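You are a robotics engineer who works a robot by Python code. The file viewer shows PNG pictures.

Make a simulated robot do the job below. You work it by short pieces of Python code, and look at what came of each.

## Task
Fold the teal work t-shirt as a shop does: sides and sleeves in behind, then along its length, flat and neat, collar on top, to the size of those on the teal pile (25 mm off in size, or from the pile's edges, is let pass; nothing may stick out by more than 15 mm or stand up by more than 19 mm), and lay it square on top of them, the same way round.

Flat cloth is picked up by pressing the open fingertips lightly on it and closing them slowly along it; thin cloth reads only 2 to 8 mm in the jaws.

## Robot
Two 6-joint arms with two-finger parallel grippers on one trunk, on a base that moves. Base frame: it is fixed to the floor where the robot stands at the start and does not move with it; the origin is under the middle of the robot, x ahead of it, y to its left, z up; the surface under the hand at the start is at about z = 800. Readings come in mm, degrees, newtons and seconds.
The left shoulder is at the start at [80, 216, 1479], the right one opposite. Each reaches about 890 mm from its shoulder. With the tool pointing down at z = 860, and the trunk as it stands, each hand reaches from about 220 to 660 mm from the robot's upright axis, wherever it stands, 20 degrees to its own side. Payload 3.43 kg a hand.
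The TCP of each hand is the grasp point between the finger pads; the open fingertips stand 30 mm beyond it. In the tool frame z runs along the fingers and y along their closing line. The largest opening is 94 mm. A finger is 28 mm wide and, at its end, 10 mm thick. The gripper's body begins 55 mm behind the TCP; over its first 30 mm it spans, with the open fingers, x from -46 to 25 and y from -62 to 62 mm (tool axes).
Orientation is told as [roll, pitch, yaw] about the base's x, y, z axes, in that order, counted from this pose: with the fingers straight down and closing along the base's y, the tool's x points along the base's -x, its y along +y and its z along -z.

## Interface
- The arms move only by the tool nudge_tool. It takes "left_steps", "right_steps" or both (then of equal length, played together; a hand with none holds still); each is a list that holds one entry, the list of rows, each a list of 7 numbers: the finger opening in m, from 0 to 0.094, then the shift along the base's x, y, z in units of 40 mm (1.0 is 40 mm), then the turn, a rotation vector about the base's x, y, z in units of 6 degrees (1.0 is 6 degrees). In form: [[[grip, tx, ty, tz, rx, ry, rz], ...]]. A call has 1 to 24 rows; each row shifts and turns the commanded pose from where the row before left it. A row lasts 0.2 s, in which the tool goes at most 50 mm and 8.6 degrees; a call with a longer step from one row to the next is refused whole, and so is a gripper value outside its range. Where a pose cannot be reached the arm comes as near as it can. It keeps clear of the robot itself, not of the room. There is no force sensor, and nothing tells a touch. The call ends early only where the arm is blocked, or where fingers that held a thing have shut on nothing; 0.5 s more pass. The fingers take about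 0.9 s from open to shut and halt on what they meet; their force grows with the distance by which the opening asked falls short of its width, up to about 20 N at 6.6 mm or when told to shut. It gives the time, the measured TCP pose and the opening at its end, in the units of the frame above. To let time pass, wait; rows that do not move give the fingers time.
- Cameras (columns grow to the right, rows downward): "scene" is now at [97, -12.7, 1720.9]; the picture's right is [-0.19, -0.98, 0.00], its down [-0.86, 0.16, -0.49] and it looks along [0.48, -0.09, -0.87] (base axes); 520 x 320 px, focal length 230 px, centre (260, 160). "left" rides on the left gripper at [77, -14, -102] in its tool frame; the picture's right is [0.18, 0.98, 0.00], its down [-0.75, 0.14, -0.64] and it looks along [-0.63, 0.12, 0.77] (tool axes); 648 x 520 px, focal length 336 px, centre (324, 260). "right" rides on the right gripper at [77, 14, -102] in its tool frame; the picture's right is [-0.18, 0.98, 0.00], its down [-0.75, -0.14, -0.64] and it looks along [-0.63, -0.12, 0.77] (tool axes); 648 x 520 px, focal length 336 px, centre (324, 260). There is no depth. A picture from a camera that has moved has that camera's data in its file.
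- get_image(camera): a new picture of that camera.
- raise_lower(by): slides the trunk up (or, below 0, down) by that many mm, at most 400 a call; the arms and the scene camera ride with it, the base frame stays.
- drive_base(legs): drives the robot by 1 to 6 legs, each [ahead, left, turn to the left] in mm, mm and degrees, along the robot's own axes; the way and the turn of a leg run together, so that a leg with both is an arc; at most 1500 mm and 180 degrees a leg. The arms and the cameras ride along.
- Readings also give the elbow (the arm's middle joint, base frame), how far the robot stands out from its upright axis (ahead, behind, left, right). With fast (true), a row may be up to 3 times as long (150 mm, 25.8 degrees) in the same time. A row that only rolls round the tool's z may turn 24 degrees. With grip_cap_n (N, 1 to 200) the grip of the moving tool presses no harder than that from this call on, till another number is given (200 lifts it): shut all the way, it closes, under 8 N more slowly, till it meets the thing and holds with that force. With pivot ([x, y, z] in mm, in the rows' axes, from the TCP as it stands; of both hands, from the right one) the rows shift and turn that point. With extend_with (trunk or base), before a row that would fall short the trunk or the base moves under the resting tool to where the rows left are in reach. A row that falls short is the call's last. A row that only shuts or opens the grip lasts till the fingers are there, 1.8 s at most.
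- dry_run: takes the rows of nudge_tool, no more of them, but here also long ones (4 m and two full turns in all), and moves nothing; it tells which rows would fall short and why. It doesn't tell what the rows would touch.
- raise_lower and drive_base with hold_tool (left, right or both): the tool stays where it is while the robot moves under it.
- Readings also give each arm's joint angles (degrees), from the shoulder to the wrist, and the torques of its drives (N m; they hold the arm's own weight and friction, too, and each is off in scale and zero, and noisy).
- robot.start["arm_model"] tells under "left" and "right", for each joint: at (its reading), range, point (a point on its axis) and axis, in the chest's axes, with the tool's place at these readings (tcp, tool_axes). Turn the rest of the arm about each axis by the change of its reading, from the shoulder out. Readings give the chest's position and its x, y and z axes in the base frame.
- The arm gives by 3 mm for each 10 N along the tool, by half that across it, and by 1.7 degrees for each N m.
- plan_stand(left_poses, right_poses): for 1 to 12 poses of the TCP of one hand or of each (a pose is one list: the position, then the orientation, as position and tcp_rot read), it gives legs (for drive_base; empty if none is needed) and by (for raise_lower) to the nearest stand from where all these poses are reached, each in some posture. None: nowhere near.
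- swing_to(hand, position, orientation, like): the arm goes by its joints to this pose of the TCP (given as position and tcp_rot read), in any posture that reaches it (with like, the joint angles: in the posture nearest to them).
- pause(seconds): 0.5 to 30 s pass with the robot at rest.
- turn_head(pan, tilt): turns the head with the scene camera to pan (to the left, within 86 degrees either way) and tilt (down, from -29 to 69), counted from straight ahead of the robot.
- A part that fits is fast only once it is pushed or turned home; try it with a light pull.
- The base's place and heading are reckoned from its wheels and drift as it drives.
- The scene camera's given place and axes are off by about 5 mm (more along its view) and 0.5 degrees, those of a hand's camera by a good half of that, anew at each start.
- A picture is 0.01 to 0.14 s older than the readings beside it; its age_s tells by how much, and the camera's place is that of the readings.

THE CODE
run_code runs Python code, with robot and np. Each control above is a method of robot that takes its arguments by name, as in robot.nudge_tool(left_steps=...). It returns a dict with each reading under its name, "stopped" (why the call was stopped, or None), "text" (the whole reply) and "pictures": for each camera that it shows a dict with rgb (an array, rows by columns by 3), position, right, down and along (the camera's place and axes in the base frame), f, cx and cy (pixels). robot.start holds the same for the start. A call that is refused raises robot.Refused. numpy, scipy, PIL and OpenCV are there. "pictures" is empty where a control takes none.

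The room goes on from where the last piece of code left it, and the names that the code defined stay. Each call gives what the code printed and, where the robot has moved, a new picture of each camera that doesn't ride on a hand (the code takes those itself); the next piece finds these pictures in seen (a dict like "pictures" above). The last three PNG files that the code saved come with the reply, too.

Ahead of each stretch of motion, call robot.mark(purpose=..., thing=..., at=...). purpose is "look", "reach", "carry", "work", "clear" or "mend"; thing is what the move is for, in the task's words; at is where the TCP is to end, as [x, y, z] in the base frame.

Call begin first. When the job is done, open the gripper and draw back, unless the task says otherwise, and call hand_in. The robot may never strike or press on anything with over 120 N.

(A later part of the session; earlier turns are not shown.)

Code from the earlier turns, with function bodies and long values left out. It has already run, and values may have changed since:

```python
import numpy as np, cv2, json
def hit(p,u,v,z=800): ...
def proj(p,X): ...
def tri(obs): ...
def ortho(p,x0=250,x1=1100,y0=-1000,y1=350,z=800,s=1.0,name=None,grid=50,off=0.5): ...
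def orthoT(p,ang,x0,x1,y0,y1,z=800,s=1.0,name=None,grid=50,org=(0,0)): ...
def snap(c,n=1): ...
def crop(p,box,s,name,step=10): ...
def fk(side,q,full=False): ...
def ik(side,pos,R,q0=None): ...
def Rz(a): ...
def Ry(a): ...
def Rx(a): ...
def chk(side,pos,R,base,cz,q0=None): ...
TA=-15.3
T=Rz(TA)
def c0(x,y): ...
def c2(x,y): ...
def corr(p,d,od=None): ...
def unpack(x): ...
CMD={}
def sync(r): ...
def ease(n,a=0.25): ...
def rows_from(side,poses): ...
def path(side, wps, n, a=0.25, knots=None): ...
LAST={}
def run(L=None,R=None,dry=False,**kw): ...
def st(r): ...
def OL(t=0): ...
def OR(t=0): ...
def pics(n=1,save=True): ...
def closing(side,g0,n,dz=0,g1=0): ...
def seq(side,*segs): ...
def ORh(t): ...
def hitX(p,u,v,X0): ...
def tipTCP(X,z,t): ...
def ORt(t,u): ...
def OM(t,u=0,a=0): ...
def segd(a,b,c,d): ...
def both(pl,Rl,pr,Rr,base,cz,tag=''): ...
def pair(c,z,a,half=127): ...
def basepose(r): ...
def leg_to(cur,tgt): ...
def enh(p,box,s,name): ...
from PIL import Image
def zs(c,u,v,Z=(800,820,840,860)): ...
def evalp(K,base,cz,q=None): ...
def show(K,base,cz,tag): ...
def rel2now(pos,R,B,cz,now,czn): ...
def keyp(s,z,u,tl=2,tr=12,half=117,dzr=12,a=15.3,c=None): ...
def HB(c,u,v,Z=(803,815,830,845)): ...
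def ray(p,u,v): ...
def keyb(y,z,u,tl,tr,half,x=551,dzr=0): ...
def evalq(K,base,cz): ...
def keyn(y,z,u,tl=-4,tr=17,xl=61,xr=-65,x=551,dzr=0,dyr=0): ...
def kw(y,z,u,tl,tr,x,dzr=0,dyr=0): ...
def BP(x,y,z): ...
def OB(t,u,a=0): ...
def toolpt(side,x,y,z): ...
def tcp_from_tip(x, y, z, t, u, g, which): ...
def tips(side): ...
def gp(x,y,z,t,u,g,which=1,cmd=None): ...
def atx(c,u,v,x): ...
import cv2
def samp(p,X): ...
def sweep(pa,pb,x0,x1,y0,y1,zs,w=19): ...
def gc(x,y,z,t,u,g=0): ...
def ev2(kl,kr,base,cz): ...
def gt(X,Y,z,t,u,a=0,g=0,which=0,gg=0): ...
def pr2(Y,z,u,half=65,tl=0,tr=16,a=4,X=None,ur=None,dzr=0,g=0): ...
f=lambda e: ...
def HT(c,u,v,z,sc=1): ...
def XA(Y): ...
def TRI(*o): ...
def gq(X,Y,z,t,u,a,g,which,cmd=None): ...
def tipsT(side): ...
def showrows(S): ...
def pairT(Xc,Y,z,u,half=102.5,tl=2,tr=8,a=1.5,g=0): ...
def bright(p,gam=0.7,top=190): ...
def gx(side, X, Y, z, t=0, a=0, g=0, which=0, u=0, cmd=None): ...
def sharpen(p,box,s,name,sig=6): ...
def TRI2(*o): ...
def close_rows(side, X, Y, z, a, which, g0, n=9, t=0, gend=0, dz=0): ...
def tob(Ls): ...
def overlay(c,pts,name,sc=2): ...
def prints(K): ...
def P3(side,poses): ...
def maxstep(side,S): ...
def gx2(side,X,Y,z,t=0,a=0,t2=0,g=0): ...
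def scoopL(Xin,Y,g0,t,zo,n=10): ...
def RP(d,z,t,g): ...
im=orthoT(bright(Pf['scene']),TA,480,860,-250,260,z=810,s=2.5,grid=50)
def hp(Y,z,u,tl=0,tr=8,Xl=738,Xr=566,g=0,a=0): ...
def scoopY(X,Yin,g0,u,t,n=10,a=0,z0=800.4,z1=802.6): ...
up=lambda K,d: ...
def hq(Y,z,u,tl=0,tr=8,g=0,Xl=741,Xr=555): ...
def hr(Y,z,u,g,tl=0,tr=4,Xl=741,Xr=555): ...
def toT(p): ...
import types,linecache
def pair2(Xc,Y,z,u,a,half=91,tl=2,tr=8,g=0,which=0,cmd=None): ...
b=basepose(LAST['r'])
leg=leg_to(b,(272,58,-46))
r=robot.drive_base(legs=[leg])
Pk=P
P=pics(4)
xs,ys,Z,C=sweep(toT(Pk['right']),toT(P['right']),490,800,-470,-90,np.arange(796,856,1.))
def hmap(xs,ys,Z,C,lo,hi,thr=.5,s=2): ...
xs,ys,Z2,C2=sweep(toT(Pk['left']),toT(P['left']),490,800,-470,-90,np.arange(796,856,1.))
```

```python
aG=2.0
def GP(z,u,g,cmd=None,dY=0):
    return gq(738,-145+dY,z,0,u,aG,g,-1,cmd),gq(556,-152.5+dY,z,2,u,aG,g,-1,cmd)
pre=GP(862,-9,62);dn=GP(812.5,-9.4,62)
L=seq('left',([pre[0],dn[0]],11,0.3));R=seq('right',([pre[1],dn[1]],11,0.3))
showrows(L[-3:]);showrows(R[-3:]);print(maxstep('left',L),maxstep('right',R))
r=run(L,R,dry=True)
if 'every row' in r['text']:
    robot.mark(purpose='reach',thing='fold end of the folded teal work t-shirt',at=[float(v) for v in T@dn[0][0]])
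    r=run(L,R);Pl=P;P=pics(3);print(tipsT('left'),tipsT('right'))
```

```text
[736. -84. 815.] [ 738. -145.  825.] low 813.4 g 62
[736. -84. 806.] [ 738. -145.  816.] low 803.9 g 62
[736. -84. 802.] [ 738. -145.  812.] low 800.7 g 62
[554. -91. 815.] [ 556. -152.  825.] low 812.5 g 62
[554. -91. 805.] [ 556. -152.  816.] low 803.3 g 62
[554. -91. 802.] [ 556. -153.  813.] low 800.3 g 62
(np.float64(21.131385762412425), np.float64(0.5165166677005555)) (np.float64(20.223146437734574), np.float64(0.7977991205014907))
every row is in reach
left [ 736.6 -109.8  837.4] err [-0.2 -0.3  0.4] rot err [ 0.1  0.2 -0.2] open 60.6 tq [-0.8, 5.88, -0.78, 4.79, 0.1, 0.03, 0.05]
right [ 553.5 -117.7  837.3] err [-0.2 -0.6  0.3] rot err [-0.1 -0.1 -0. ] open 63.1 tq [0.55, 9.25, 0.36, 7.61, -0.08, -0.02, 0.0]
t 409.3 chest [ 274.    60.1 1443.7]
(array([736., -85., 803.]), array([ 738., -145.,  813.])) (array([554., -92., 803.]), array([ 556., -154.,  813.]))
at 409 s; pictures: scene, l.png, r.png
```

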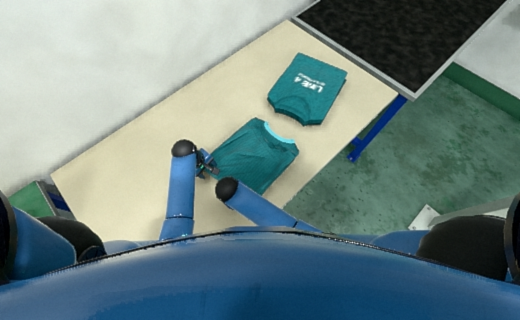

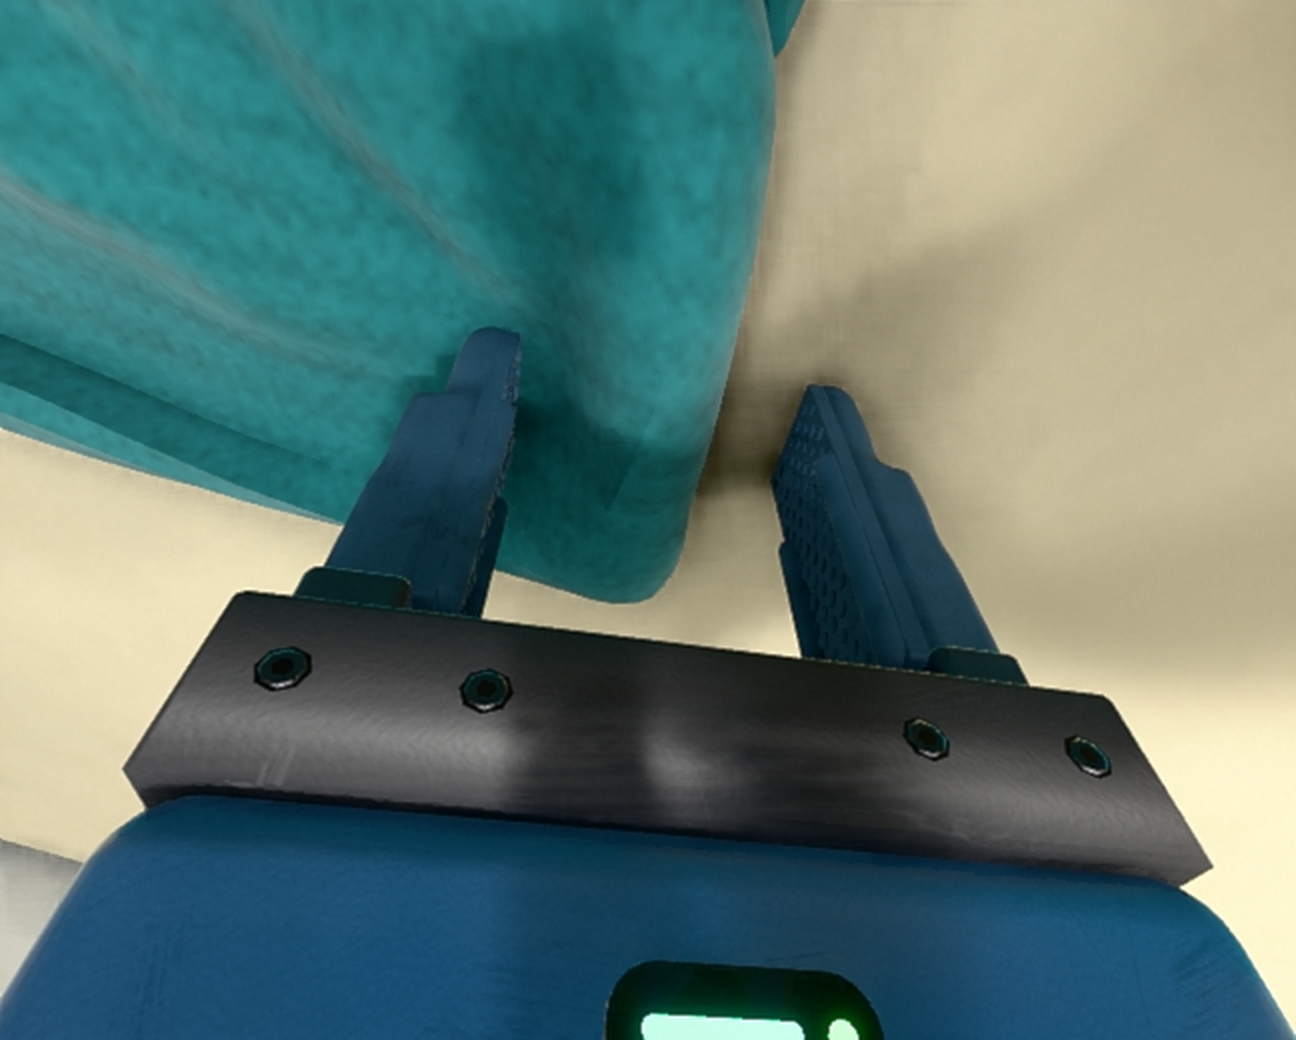

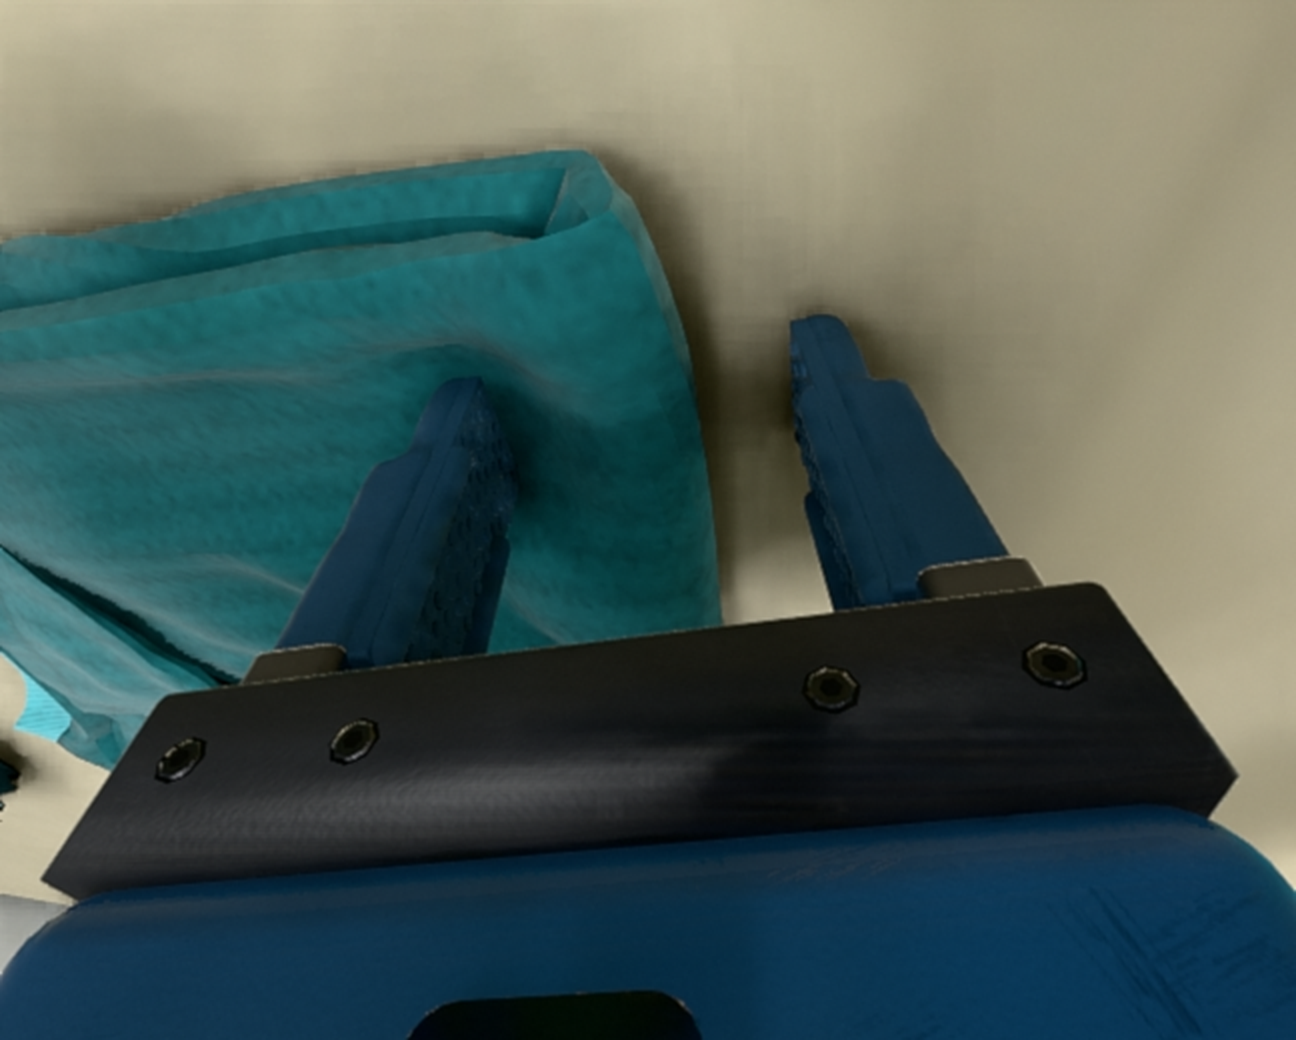

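```python
gs=np.linspace(62,9,13)[1:]
K=[]
for g in gs:
    zi=np.interp(g,[9,30,62],[811.5,811.3,812])
    u=-min(22,np.degrees(np.arcsin((zi-800.2)/(g+10))))
    K.append(GP(zi,u,g))
K.append(GP(811.5,-22,9,0));K+= [K[-1]]*2
L=tob([k[0] for k in K]);R=tob([k[1] for k in K])
showrows(L);print(maxstep('left',L),maxstep('right',R))
r=run(L,R,dry=True)
if 'every row' in r['text']:
    r=run(L,R);P=pics(3);print(tipsT('left'),tipsT('right'))
```

```text
[736. -88. 802.] [ 738. -145.  812.] low 800.2 g 58
[736. -93. 802.] [ 738. -145.  812.] low 800.2 g 53
[736. -97. 802.] [ 738. -145.  812.] low 800.2 g 49
[ 736. -102.  802.] [ 738. -145.  812.] low 800.2 g 44
[ 737. -106.  802.] [ 738. -145.  812.] low 800.2 g 40
[ 737. -111.  803.] [ 738. -145.  811.] low 800.2 g 36
[ 737. -115.  803.] [ 738. -145.  811.] low 800.2 g 31
[ 737. -120.  803.] [ 738. -145.  811.] low 800.2 g 27
[ 737. -124.  804.] [ 738. -145.  811.] low 800.2 g 22
[ 737. -128.  805.] [ 738. -145.  811.] low 801.0 g 18
[ 738. -133.  806.] [ 738. -145.  811.] low 802.7 g 13
[ 738. -137.  808.] [ 738. -145.  812.] low 804.4 g 9
[ 738. -141.  810.] [ 738. -141.  810.] low 806.1 g 0
[ 738. -141.  810.] [ 738. -141.  810.] low 806.1 g 0
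[ 738. -141.  810.] [ 738. -141.  810.] low 806.1 g 0
(np.float64(2.2244325163880068), np.float64(2.5983039500664082)) (np.float64(2.2244325163879948), np.float64(2.598303950066409))
every row is in reach
left [ 737.4 -129.6  838.4] err [-0.  -0.   0.8] rot err [-0.1  0.1 -0.2] open 9.4 tq [-1.28, 6.23, -0.93, 4.21, 0.56, 0.42, -0.02]
right [ 555.2 -131.8  839.8] err [0.8 5.4 2.2] rot err [ 6.8 -1.7  0.1] open 10.8 tq [1.43, 7.23, 0.46, 5.81, -0.46, -0.26, 0.0]
t 412.9 chest [ 273.8   61.  1443.7]
(array([ 738., -137.,  809.]), array([ 738., -145.,  812.])) (array([ 556., -134.,  809.]), array([ 557., -145.,  812.]))
at 413 s; pictures: scene, l.png, r.png
```

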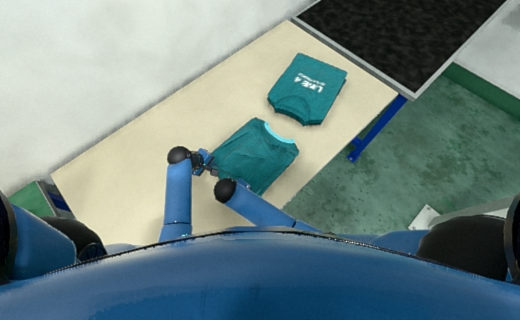

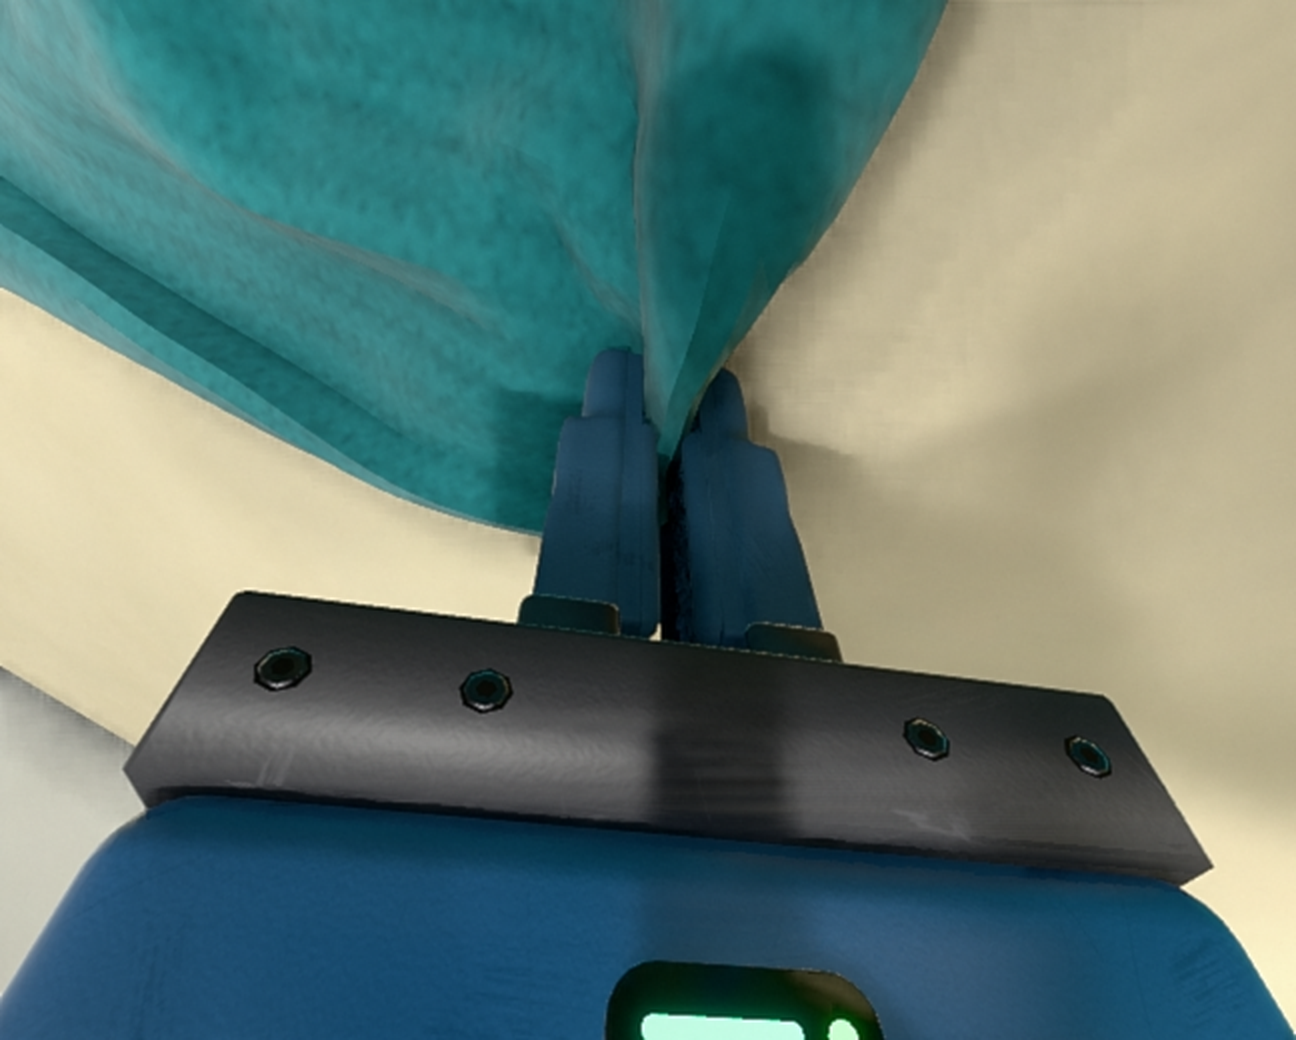

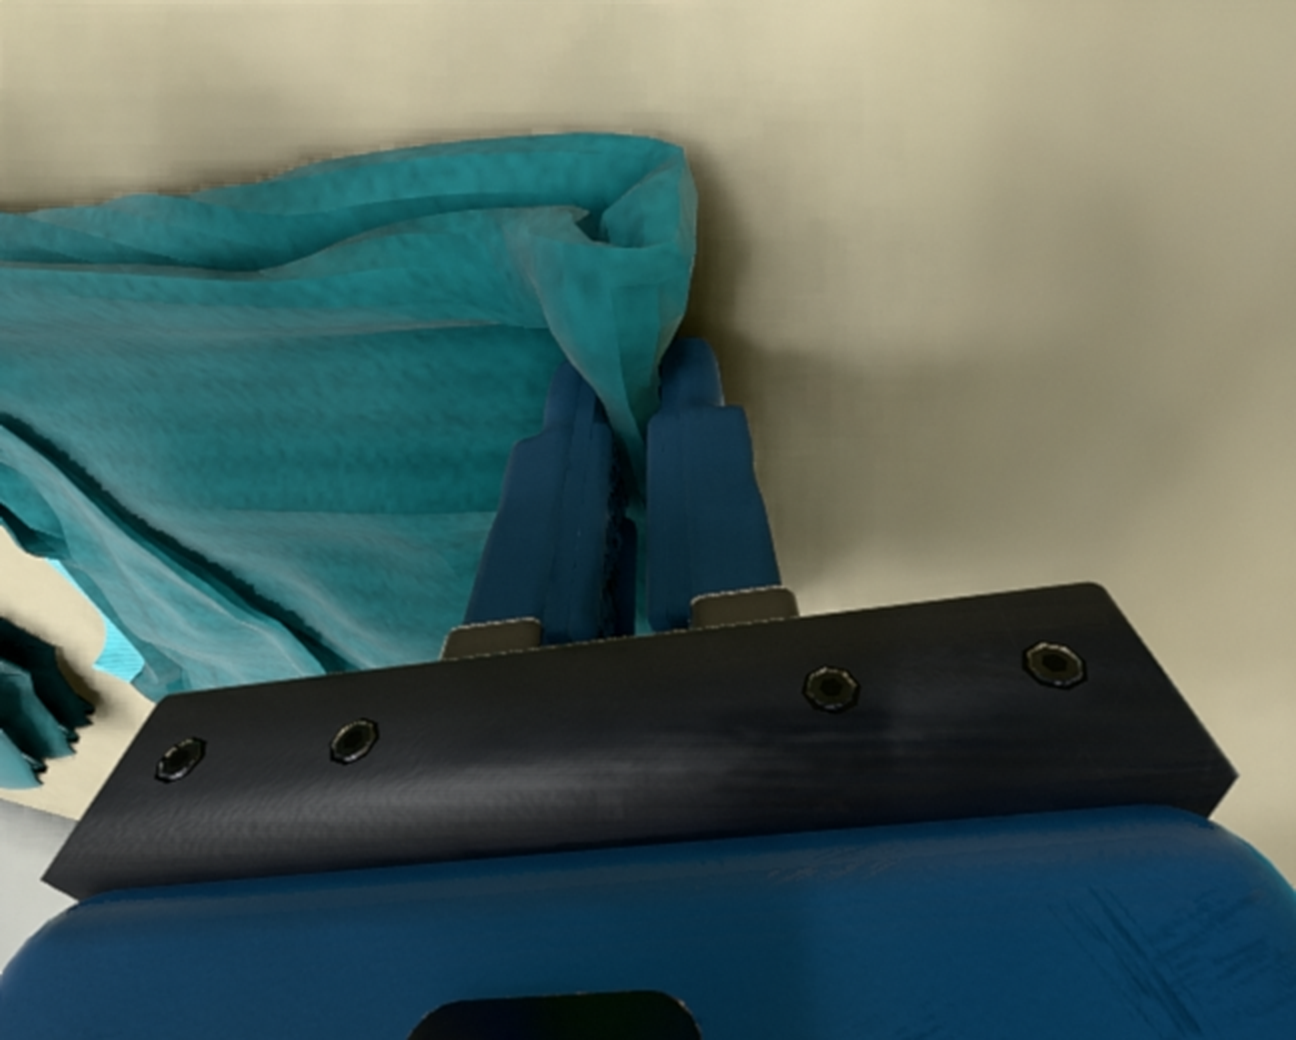

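```python
print(r['text'])
```

```text
time: 412.9
left_position: [677.1, -319.6, 838.4]
left_tcp_rot: [-22.1, 0.1, -13.5]
left_opening: 9.4
left_joint angles: [7.3, -4.7, 0.0, 92.1, 17.3, -73.4, 38.0]
left_joint torques: [-1.28, 6.23, -0.93, 4.21, 0.56, 0.42, -0.02]
left_elbow: [512.0, 11.0, 1080.0]
right_position: [500.8, -273.6, 839.8]
right_tcp_rot: [-15.0, -2.0, -12.7]
right_opening: 10.8
right_joint angles: [-56.6, 4.1, 0.0, 84.0, -15.1, -88.2, 8.3]
right_joint torques: [1.43, 7.23, 0.46, 5.81, -0.46, -0.26, 0.0]
right_elbow: [191.0, -193.0, 1085.0]
left joints allow a turn about the tool's z of: [210.0, -130.0]
right joints allow a turn about the tool's z of: [160.0, -180.0]
trunk travel left (down, up): [-775.0, 65.0]
robot x, y, heading: [282.6, -13.0, -61.7]
stands out: [490.0, 380.0, 330.0, 340.0]
chest position: [280.2, -13.4, 1443.7]
chest axes: [[0.4732, -0.881, 0.0006], [0.881, 0.4732, -0.0003], [0.0, 0.0007, 1.0]]
head pan, tilt: [0.0, 66.0]
at 413 s; pictures: none, as the robot has not moved
```

```python
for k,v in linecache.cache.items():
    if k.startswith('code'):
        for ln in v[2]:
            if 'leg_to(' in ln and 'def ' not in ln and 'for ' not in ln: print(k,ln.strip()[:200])
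print(robot.start['text'])
```

```text
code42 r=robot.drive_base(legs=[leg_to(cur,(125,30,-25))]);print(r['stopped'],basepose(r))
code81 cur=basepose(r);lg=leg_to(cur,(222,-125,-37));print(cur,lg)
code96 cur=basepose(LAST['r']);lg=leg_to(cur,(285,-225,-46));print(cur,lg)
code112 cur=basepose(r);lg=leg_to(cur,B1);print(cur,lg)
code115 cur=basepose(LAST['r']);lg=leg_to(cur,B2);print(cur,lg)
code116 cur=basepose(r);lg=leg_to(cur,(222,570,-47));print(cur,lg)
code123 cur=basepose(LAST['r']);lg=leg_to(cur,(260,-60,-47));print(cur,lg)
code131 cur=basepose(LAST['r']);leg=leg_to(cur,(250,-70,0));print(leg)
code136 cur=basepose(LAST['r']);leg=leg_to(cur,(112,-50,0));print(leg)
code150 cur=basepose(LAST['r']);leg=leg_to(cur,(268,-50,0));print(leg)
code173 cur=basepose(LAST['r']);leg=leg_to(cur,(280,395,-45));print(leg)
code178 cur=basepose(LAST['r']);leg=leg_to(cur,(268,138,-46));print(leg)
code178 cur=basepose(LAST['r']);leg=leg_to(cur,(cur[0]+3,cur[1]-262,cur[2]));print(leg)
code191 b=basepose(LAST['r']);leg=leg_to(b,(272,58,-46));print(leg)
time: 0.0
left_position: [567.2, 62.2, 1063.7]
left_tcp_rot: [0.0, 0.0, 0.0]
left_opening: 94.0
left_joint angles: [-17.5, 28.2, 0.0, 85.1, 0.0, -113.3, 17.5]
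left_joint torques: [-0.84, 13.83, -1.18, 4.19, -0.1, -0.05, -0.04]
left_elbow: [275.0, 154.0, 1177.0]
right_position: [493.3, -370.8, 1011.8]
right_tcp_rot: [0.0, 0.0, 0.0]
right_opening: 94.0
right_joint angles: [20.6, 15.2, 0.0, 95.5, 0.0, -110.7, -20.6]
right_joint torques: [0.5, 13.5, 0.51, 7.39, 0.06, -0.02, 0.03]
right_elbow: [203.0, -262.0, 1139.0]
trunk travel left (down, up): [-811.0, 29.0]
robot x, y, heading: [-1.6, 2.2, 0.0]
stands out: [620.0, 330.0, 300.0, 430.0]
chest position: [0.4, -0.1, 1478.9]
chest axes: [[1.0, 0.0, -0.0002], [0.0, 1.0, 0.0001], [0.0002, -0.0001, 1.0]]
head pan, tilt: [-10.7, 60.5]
at 413 s; pictures: none, as the robot has not moved
```

```python
b=basepose(LAST['r'])
K1=pair2(648,-168,838,-14,2.2,half=91.5,tl=0,tr=3);K2=pair2(657,-255,928,4,2.5,half=92,tl=2,tr=6)
print(f(ev2(*K1,b,1444)),f(ev2(*K2,b,1444)))
K3=pair2(697,-712,928,4,13,half=92,tl=2,tr=6)
for bb in ((264,-470,-36),(262,-550,-41),(260,-600,-46),(260,-625,-46)): print(bb,f(ev2(*K3,bb,1444)),f(ev2(*K3,bb,1420)))
L=seq('left',([K1[0],K2[0]],13,0.3));R=seq('right',([K1[1],K2[1]],13,0.3))
print(maxstep('left',L),maxstep('right',R))
r=run(L,R,dry=True)
if 'every row' in r['text']:
    robot.mark(purpose='carry',thing='folded teal work t-shirt, turned over onto the teal pile',at=[float(v) for v in T@pair2(737,-842,866,25,13)[0][0]])
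    r=run(L,R);P=pics(3);print(tipsT('left'),tipsT('right'))
    Image.fromarray(bright(P['scene'],0.8,210)['rgb'][40:240,130:390]).resize((1300,1000),Image.LANCZOS).save('s.png')
```

```text
0/0/gap 146 j6 -83 -90 elb 92 91 0/0/gap 173 j6 -105 -105 elb 80 103
(264, -470, -36) 0/0/gap 173 j6 -106 -105 elb 80 103 0/0/gap 172 j6 -110 -109 elb 84 106
(262, -550, -41) 0/0/gap 156 j6 -110 -103 elb 97 99 0/0/gap 155 j6 -114 -108 elb 101 103
(260, -600, -46) 0/0/gap 139 j6 -112 -102 elb 106 95 4/0/gap 137 j6 -114 -106 elb 110 98
(260, -625, -46) 0/0/gap 130 j6 -112 -101 elb 109 94 5/0/gap 128 j6 -114 -105 elb 112 97
(np.float64(18.995837977028085), np.float64(3.3708555097591955)) (np.float64(19.03045691773005), np.float64(3.4347828903365905))
every row is in reach
left [ 747.8 -254.2  957.7] err [-0.2 -1.1 -0.2] rot err [-0.3  0.2 -0.3] open 8.6 tq [-0.86, 12.09, -0.97, 4.61, -0.16, -0.11, -0.04]
right [ 561.8 -257.7  957.3] err [-0.2  3.5 -0.5] rot err [ 6.9 -1.5  0.6] open 8.2 tq [0.15, 11.09, 0.38, 7.87, 0.31, 0.11, 0.06]
t 416.4 chest [ 274.2   59.9 1443.7]
(array([ 749., -248.,  928.]), array([ 749., -257.,  928.])) (array([ 564., -248.,  929.]), array([ 565., -256.,  927.]))
at 422 s; pictures: scene, l.png, r.png, s.png
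```

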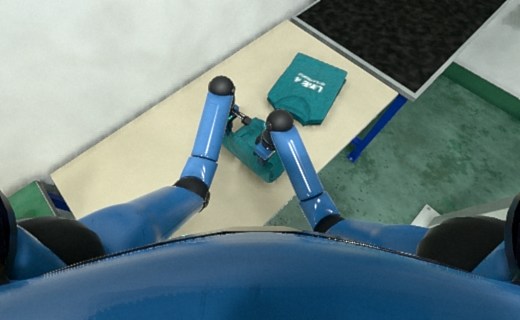

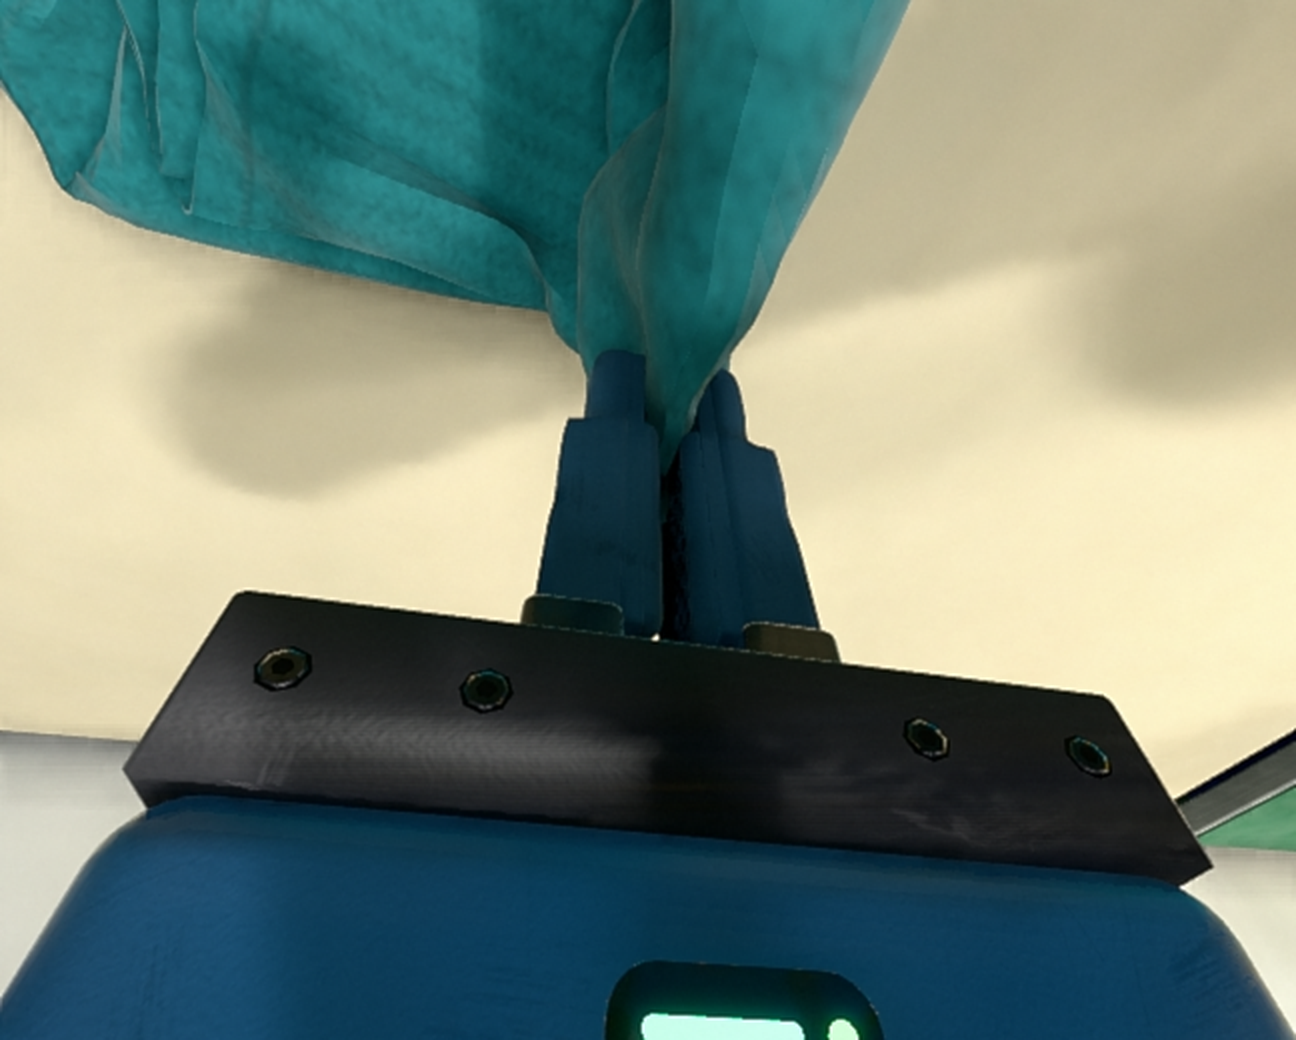

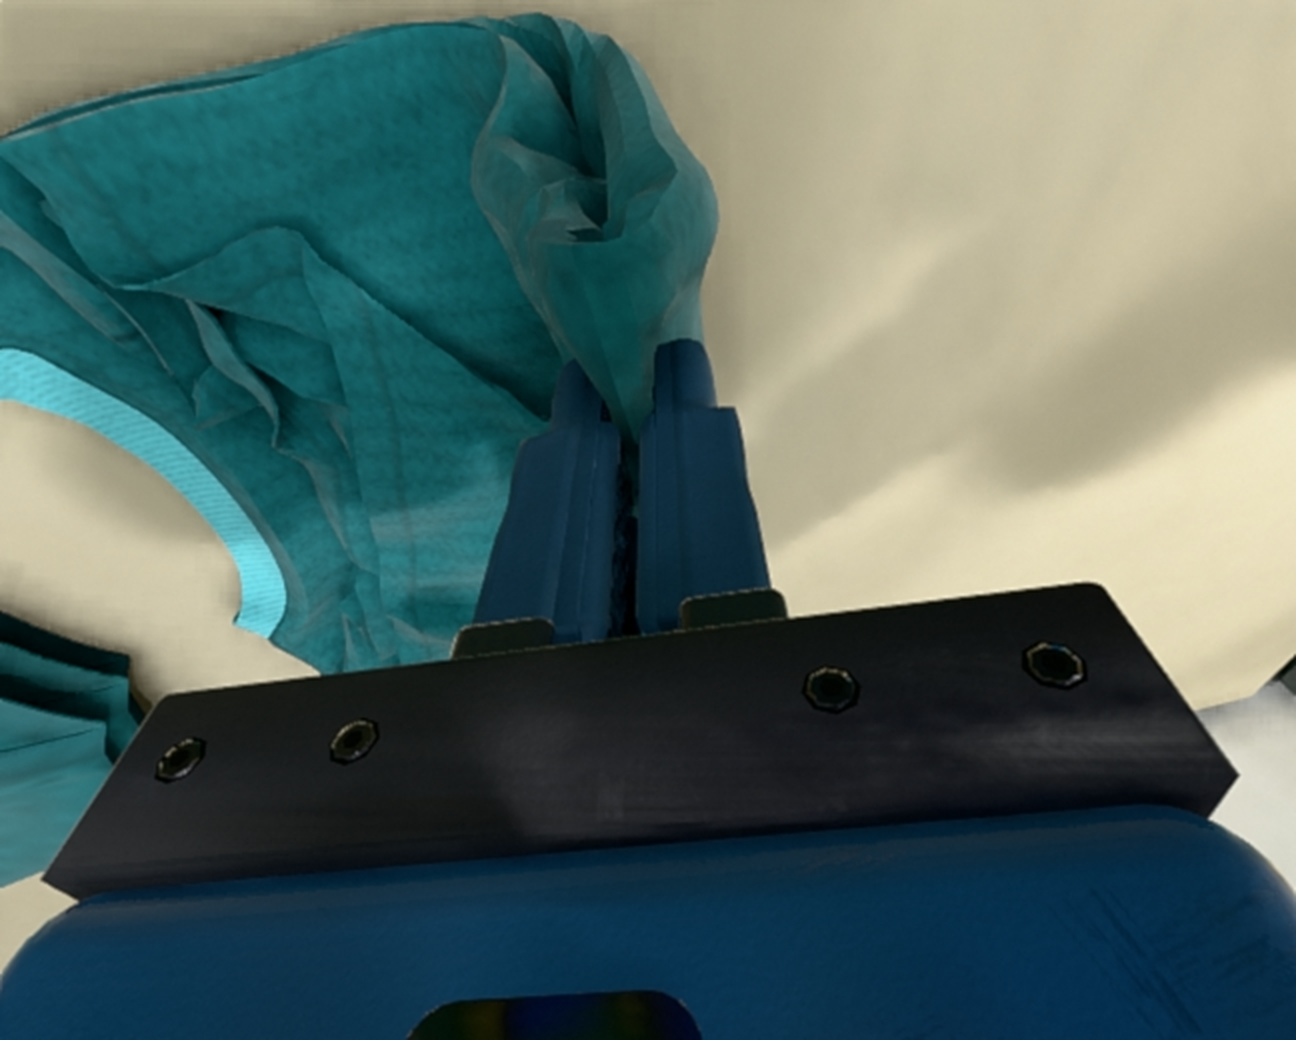

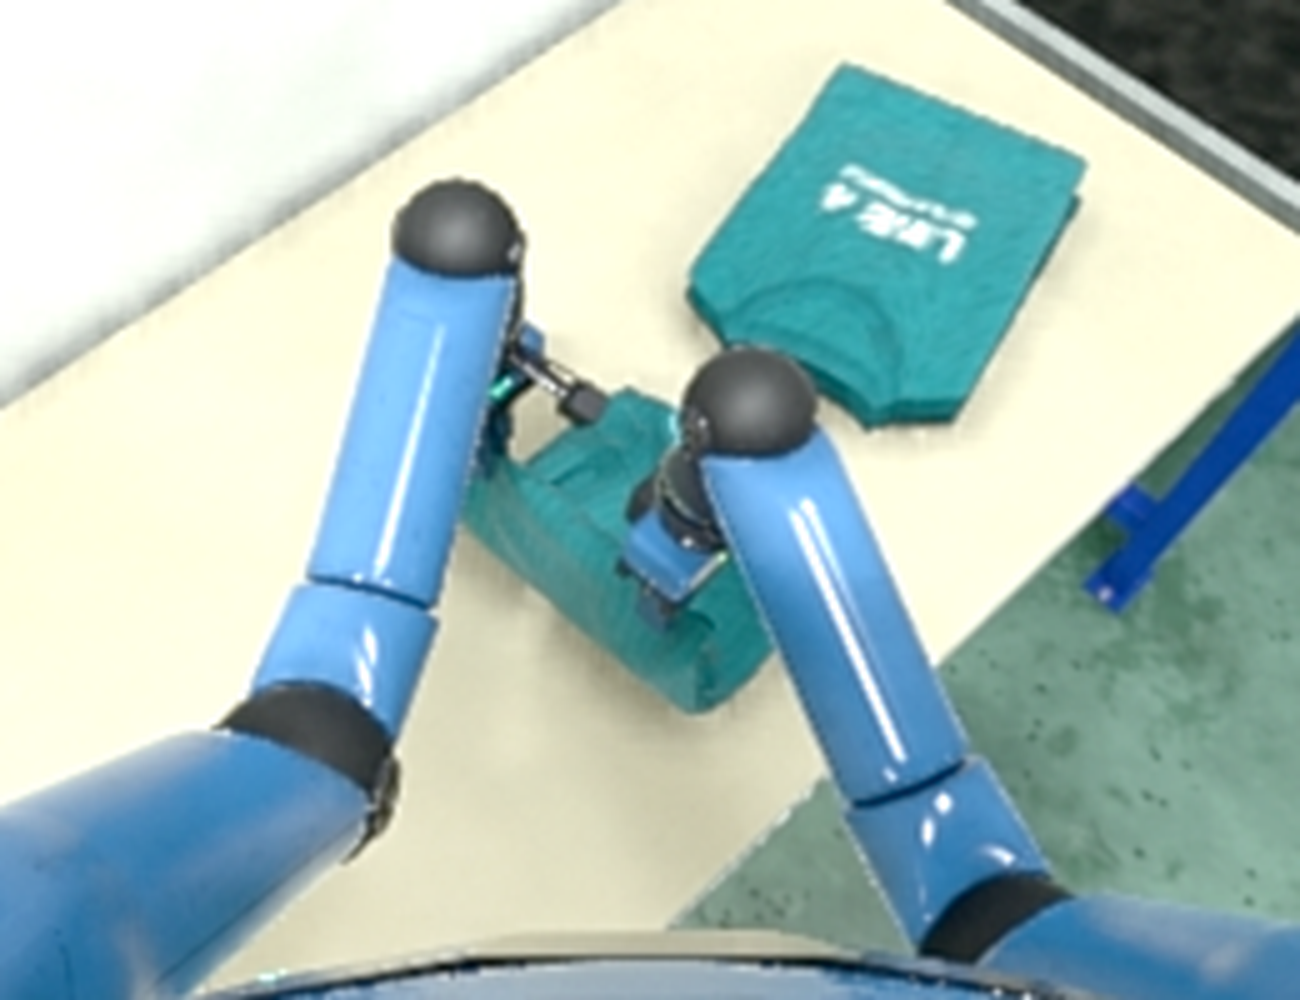

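```python
b=basepose(LAST['r']);leg=leg_to(b,(263,-462,-36));print(b,leg)
r=robot.drive_base(legs=[leg]);LAST['r']=r;sync(r);CMD['left'][2]=0;CMD['right'][2]=0;st(r);print(basepose(r))
P=pics(4);print(tipsT('left'),tipsT('right'))
Image.fromarray(bright(P['scene'],0.8,210)['rgb'][40:240,130:390]).resize((1300,1000),Image.LANCZOS).save('s.png')
```

```text
[276.   62.  -46.4] [335.8426018404836, -403.4148960364758, 10.400000000000006]
left [ 793.9 -680.9  957.7] err [0. 0. 0.] rot err [0. 0. 0.] open 8.6 tq [-0.97, 12.49, -0.7, 5.2, -0.06, 0.13, 0.05]
right [ 611. -718.  958.] err [0. 0. 0.] rot err [0. 0. 0.] open 8.3 tq [0.44, 11.02, 0.41, 7.81, 0.14, 0.01, -0.02]
t 429.9 chest [ 270.9 -457.5 1443.7]
[ 273.6 -456.   -36. ]
(array([ 793., -674.,  928.]), array([ 795., -683.,  927.])) (array([ 612., -708.,  930.]), array([ 614., -716.,  928.]))
at 430 s; pictures: scene, l.png, r.png, s.png
```

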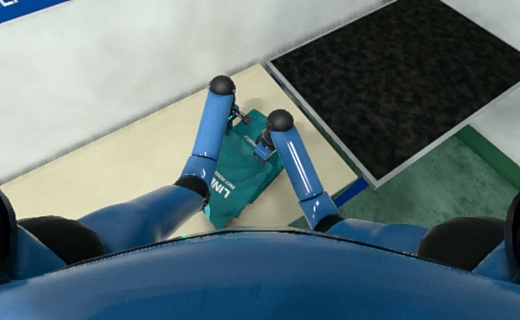

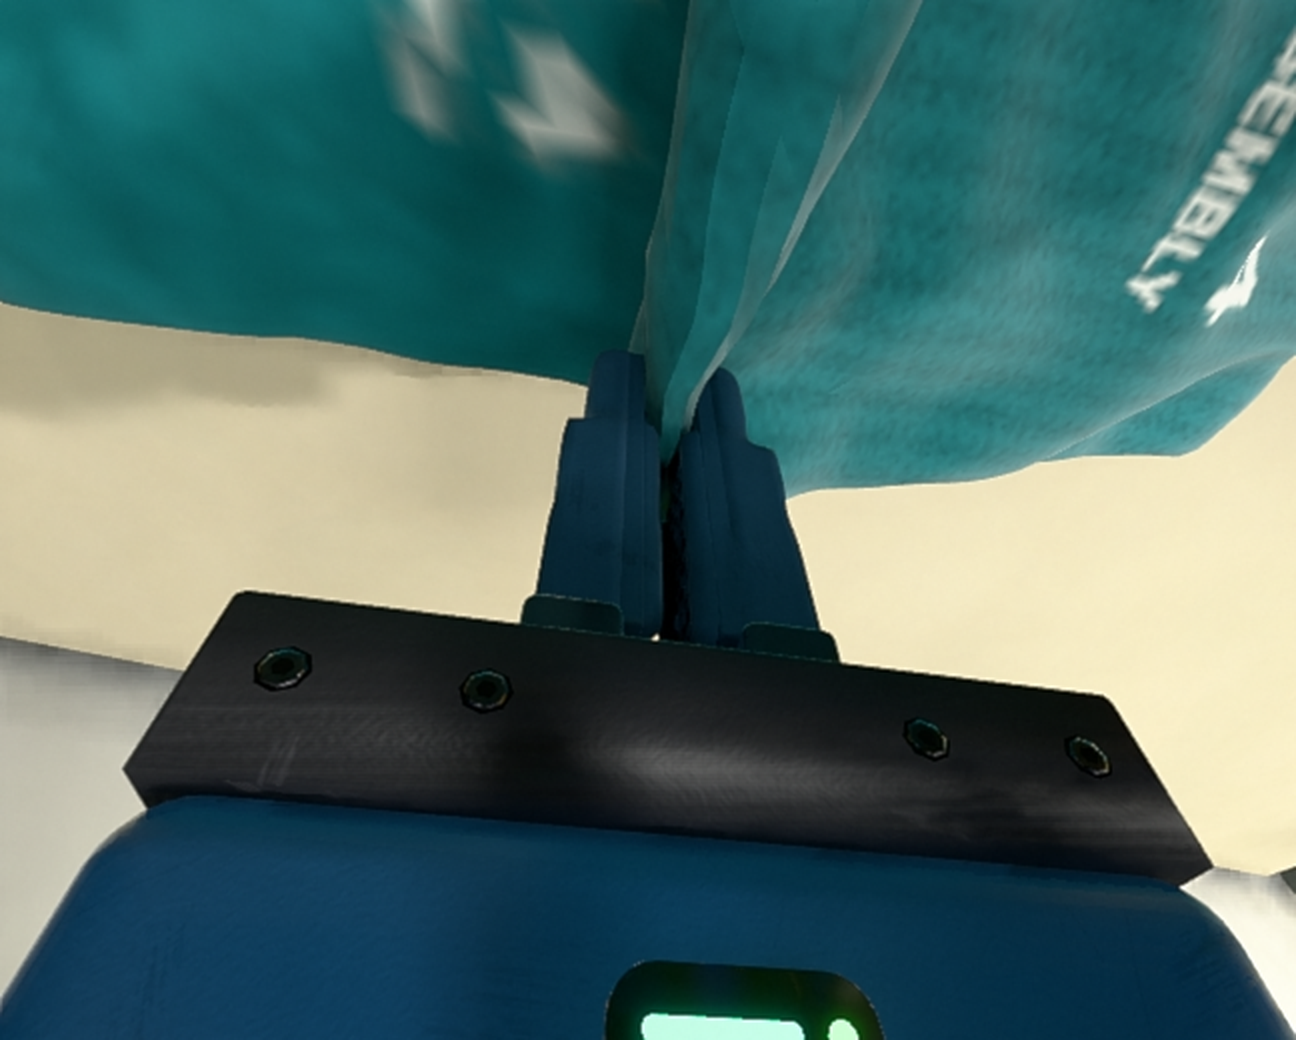

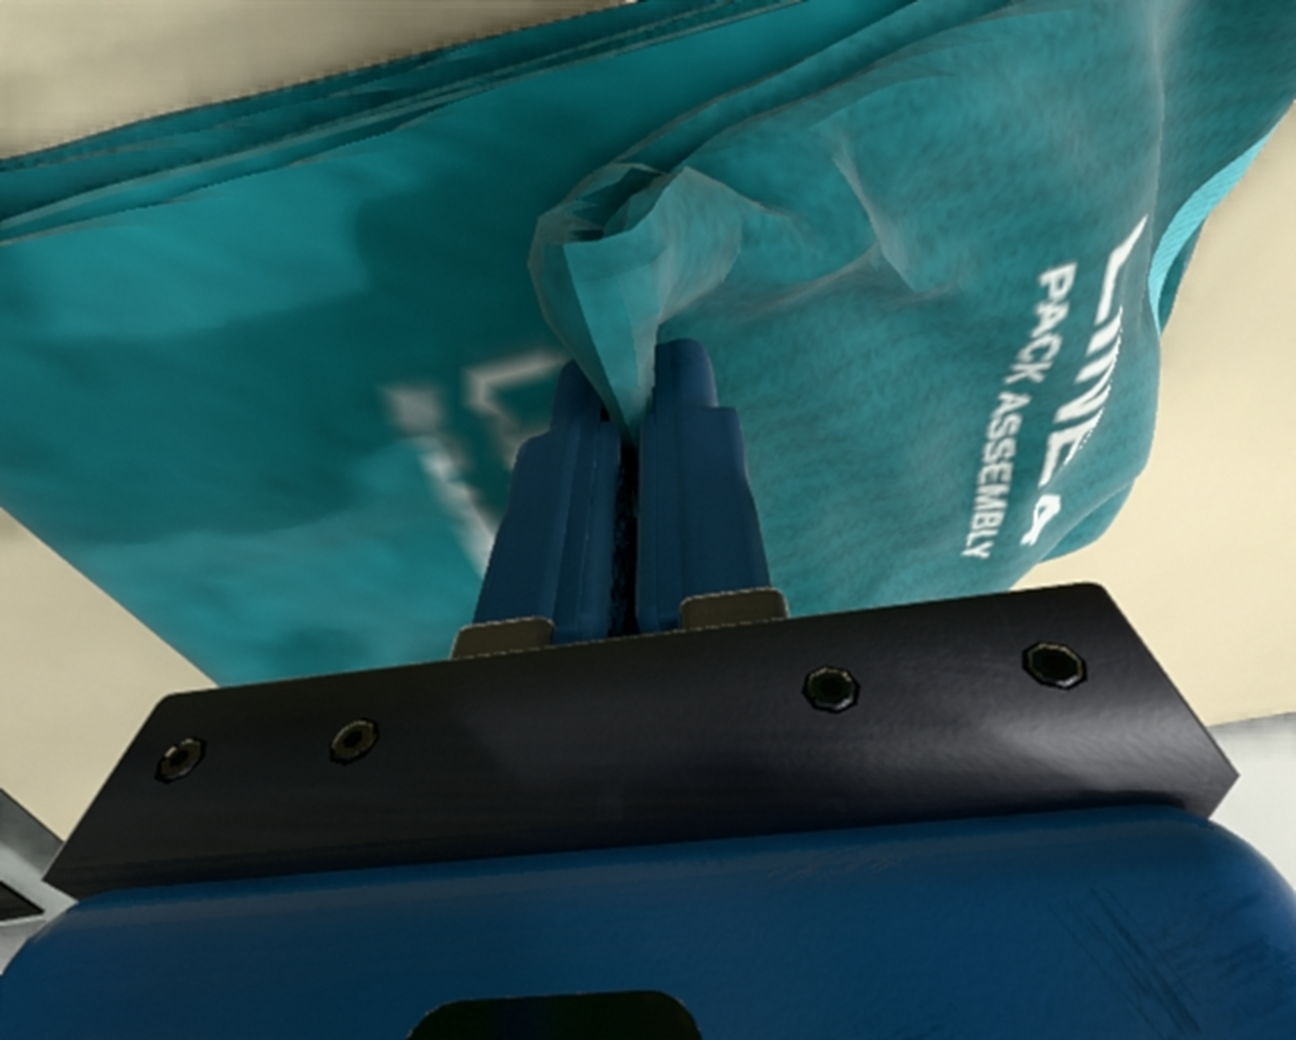

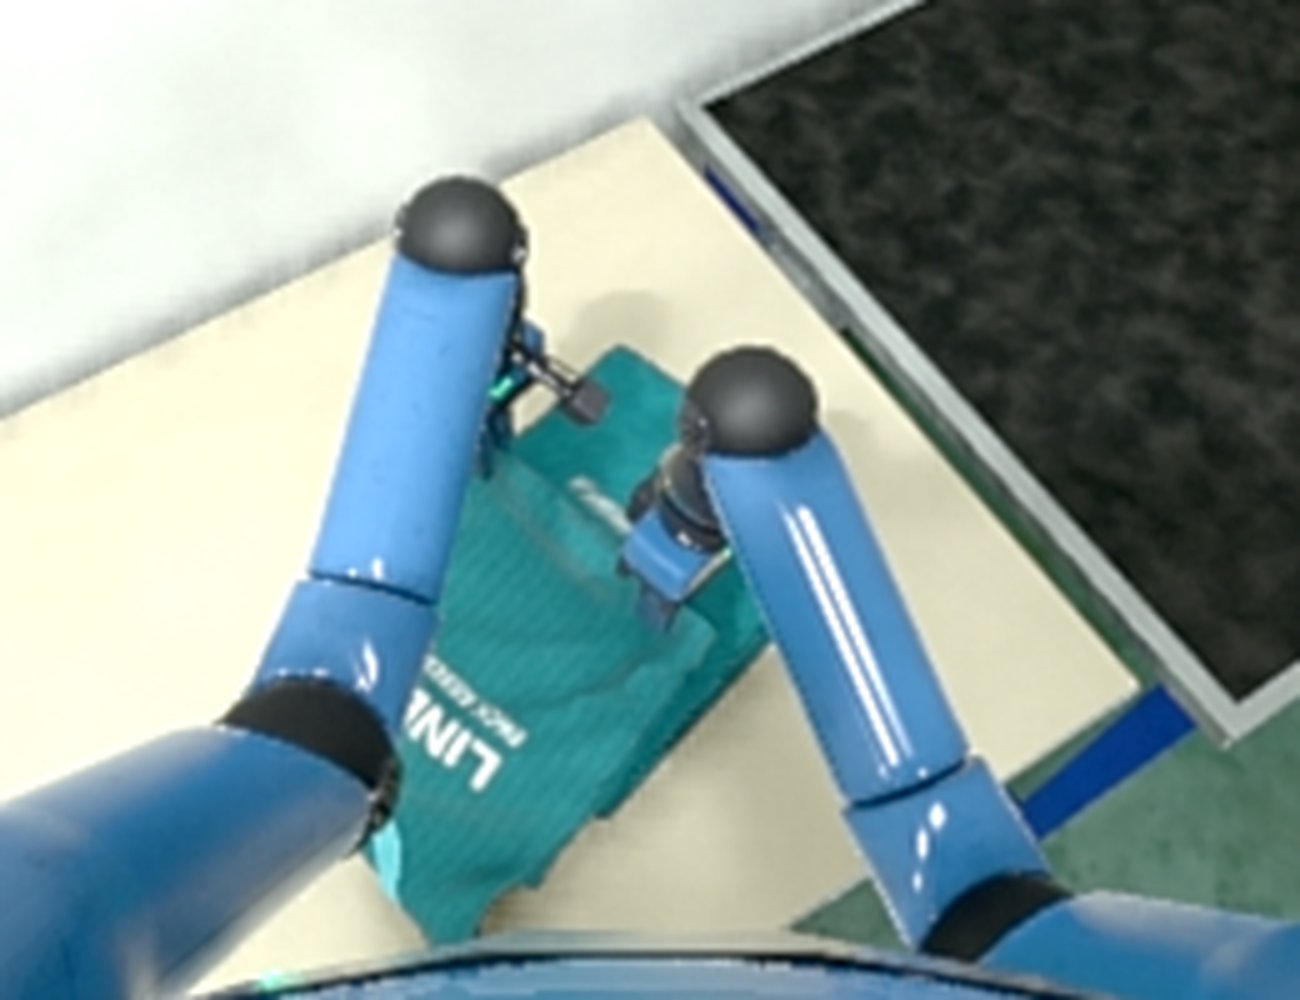

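```python
def HS(u,v,z): return HT('scene',130+u/5,40+v/5,z)
print('scene pile far fold corner',HS(620,345,846),'fold pt',HS(688,388,846),'far side',HS(520,437,846),'near side low',HS(770,645,812),HS(600,818,812))
print('table corners',HS(1140,685,800),HS(645,118,800))
print('L pile far side',[HT('left',u,v,846,2)[:2] for u,v in((5,303),(300,339),(585,386))])
print('R pile near side',[HT('right',u,v,846,2)[:2] for u,v in((5,243),(400,128),(780,5))])
print('R pile fold',[HT('right',u,v,846,2)[:2] for u,v in((3,510),(215,682))])
print('L packet far side',[HT('left',u,v,z,2)[:2] for u,v,z in((800,495,900),(1000,474,870),(1180,456,860),(1290,360,840))])
print('R packet near side',[HT('right',u,v,z,2)[:2] for u,v,z in((540,220,915),(700,112,870),(900,15,858))])
orthoT(bright(P['scene'],0.8,210),TA,400,1000,-1000,-350,z=855,s=1.8,name='o.png',grid=50)
```

```text
scene pile far fold corner [ 873. -859.  846.] fold pt [ 801. -880.  846.] far side [ 846. -734.  846.] near side low [ 577. -798.  812.] [ 542. -603.  812.]
table corners [  375. -1023.   800.] [ 1123. -1067.   800.]
L pile far side [array([ 879., -853.]), array([ 859., -771.]), array([ 842., -679.])]
R pile near side [array([ 604., -865.]), array([ 578., -763.]), array([ 551., -664.])]
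R pile fold [array([ 689., -911.]), array([ 798., -887.])]
L packet far side [array([ 823., -616.]), array([ 808., -530.]), array([ 779., -457.]), array([ 736., -431.])]
R packet near side [array([ 578., -734.]), array([ 570., -690.]), array([ 551., -636.])]
at 430 s; pictures: o.png
```

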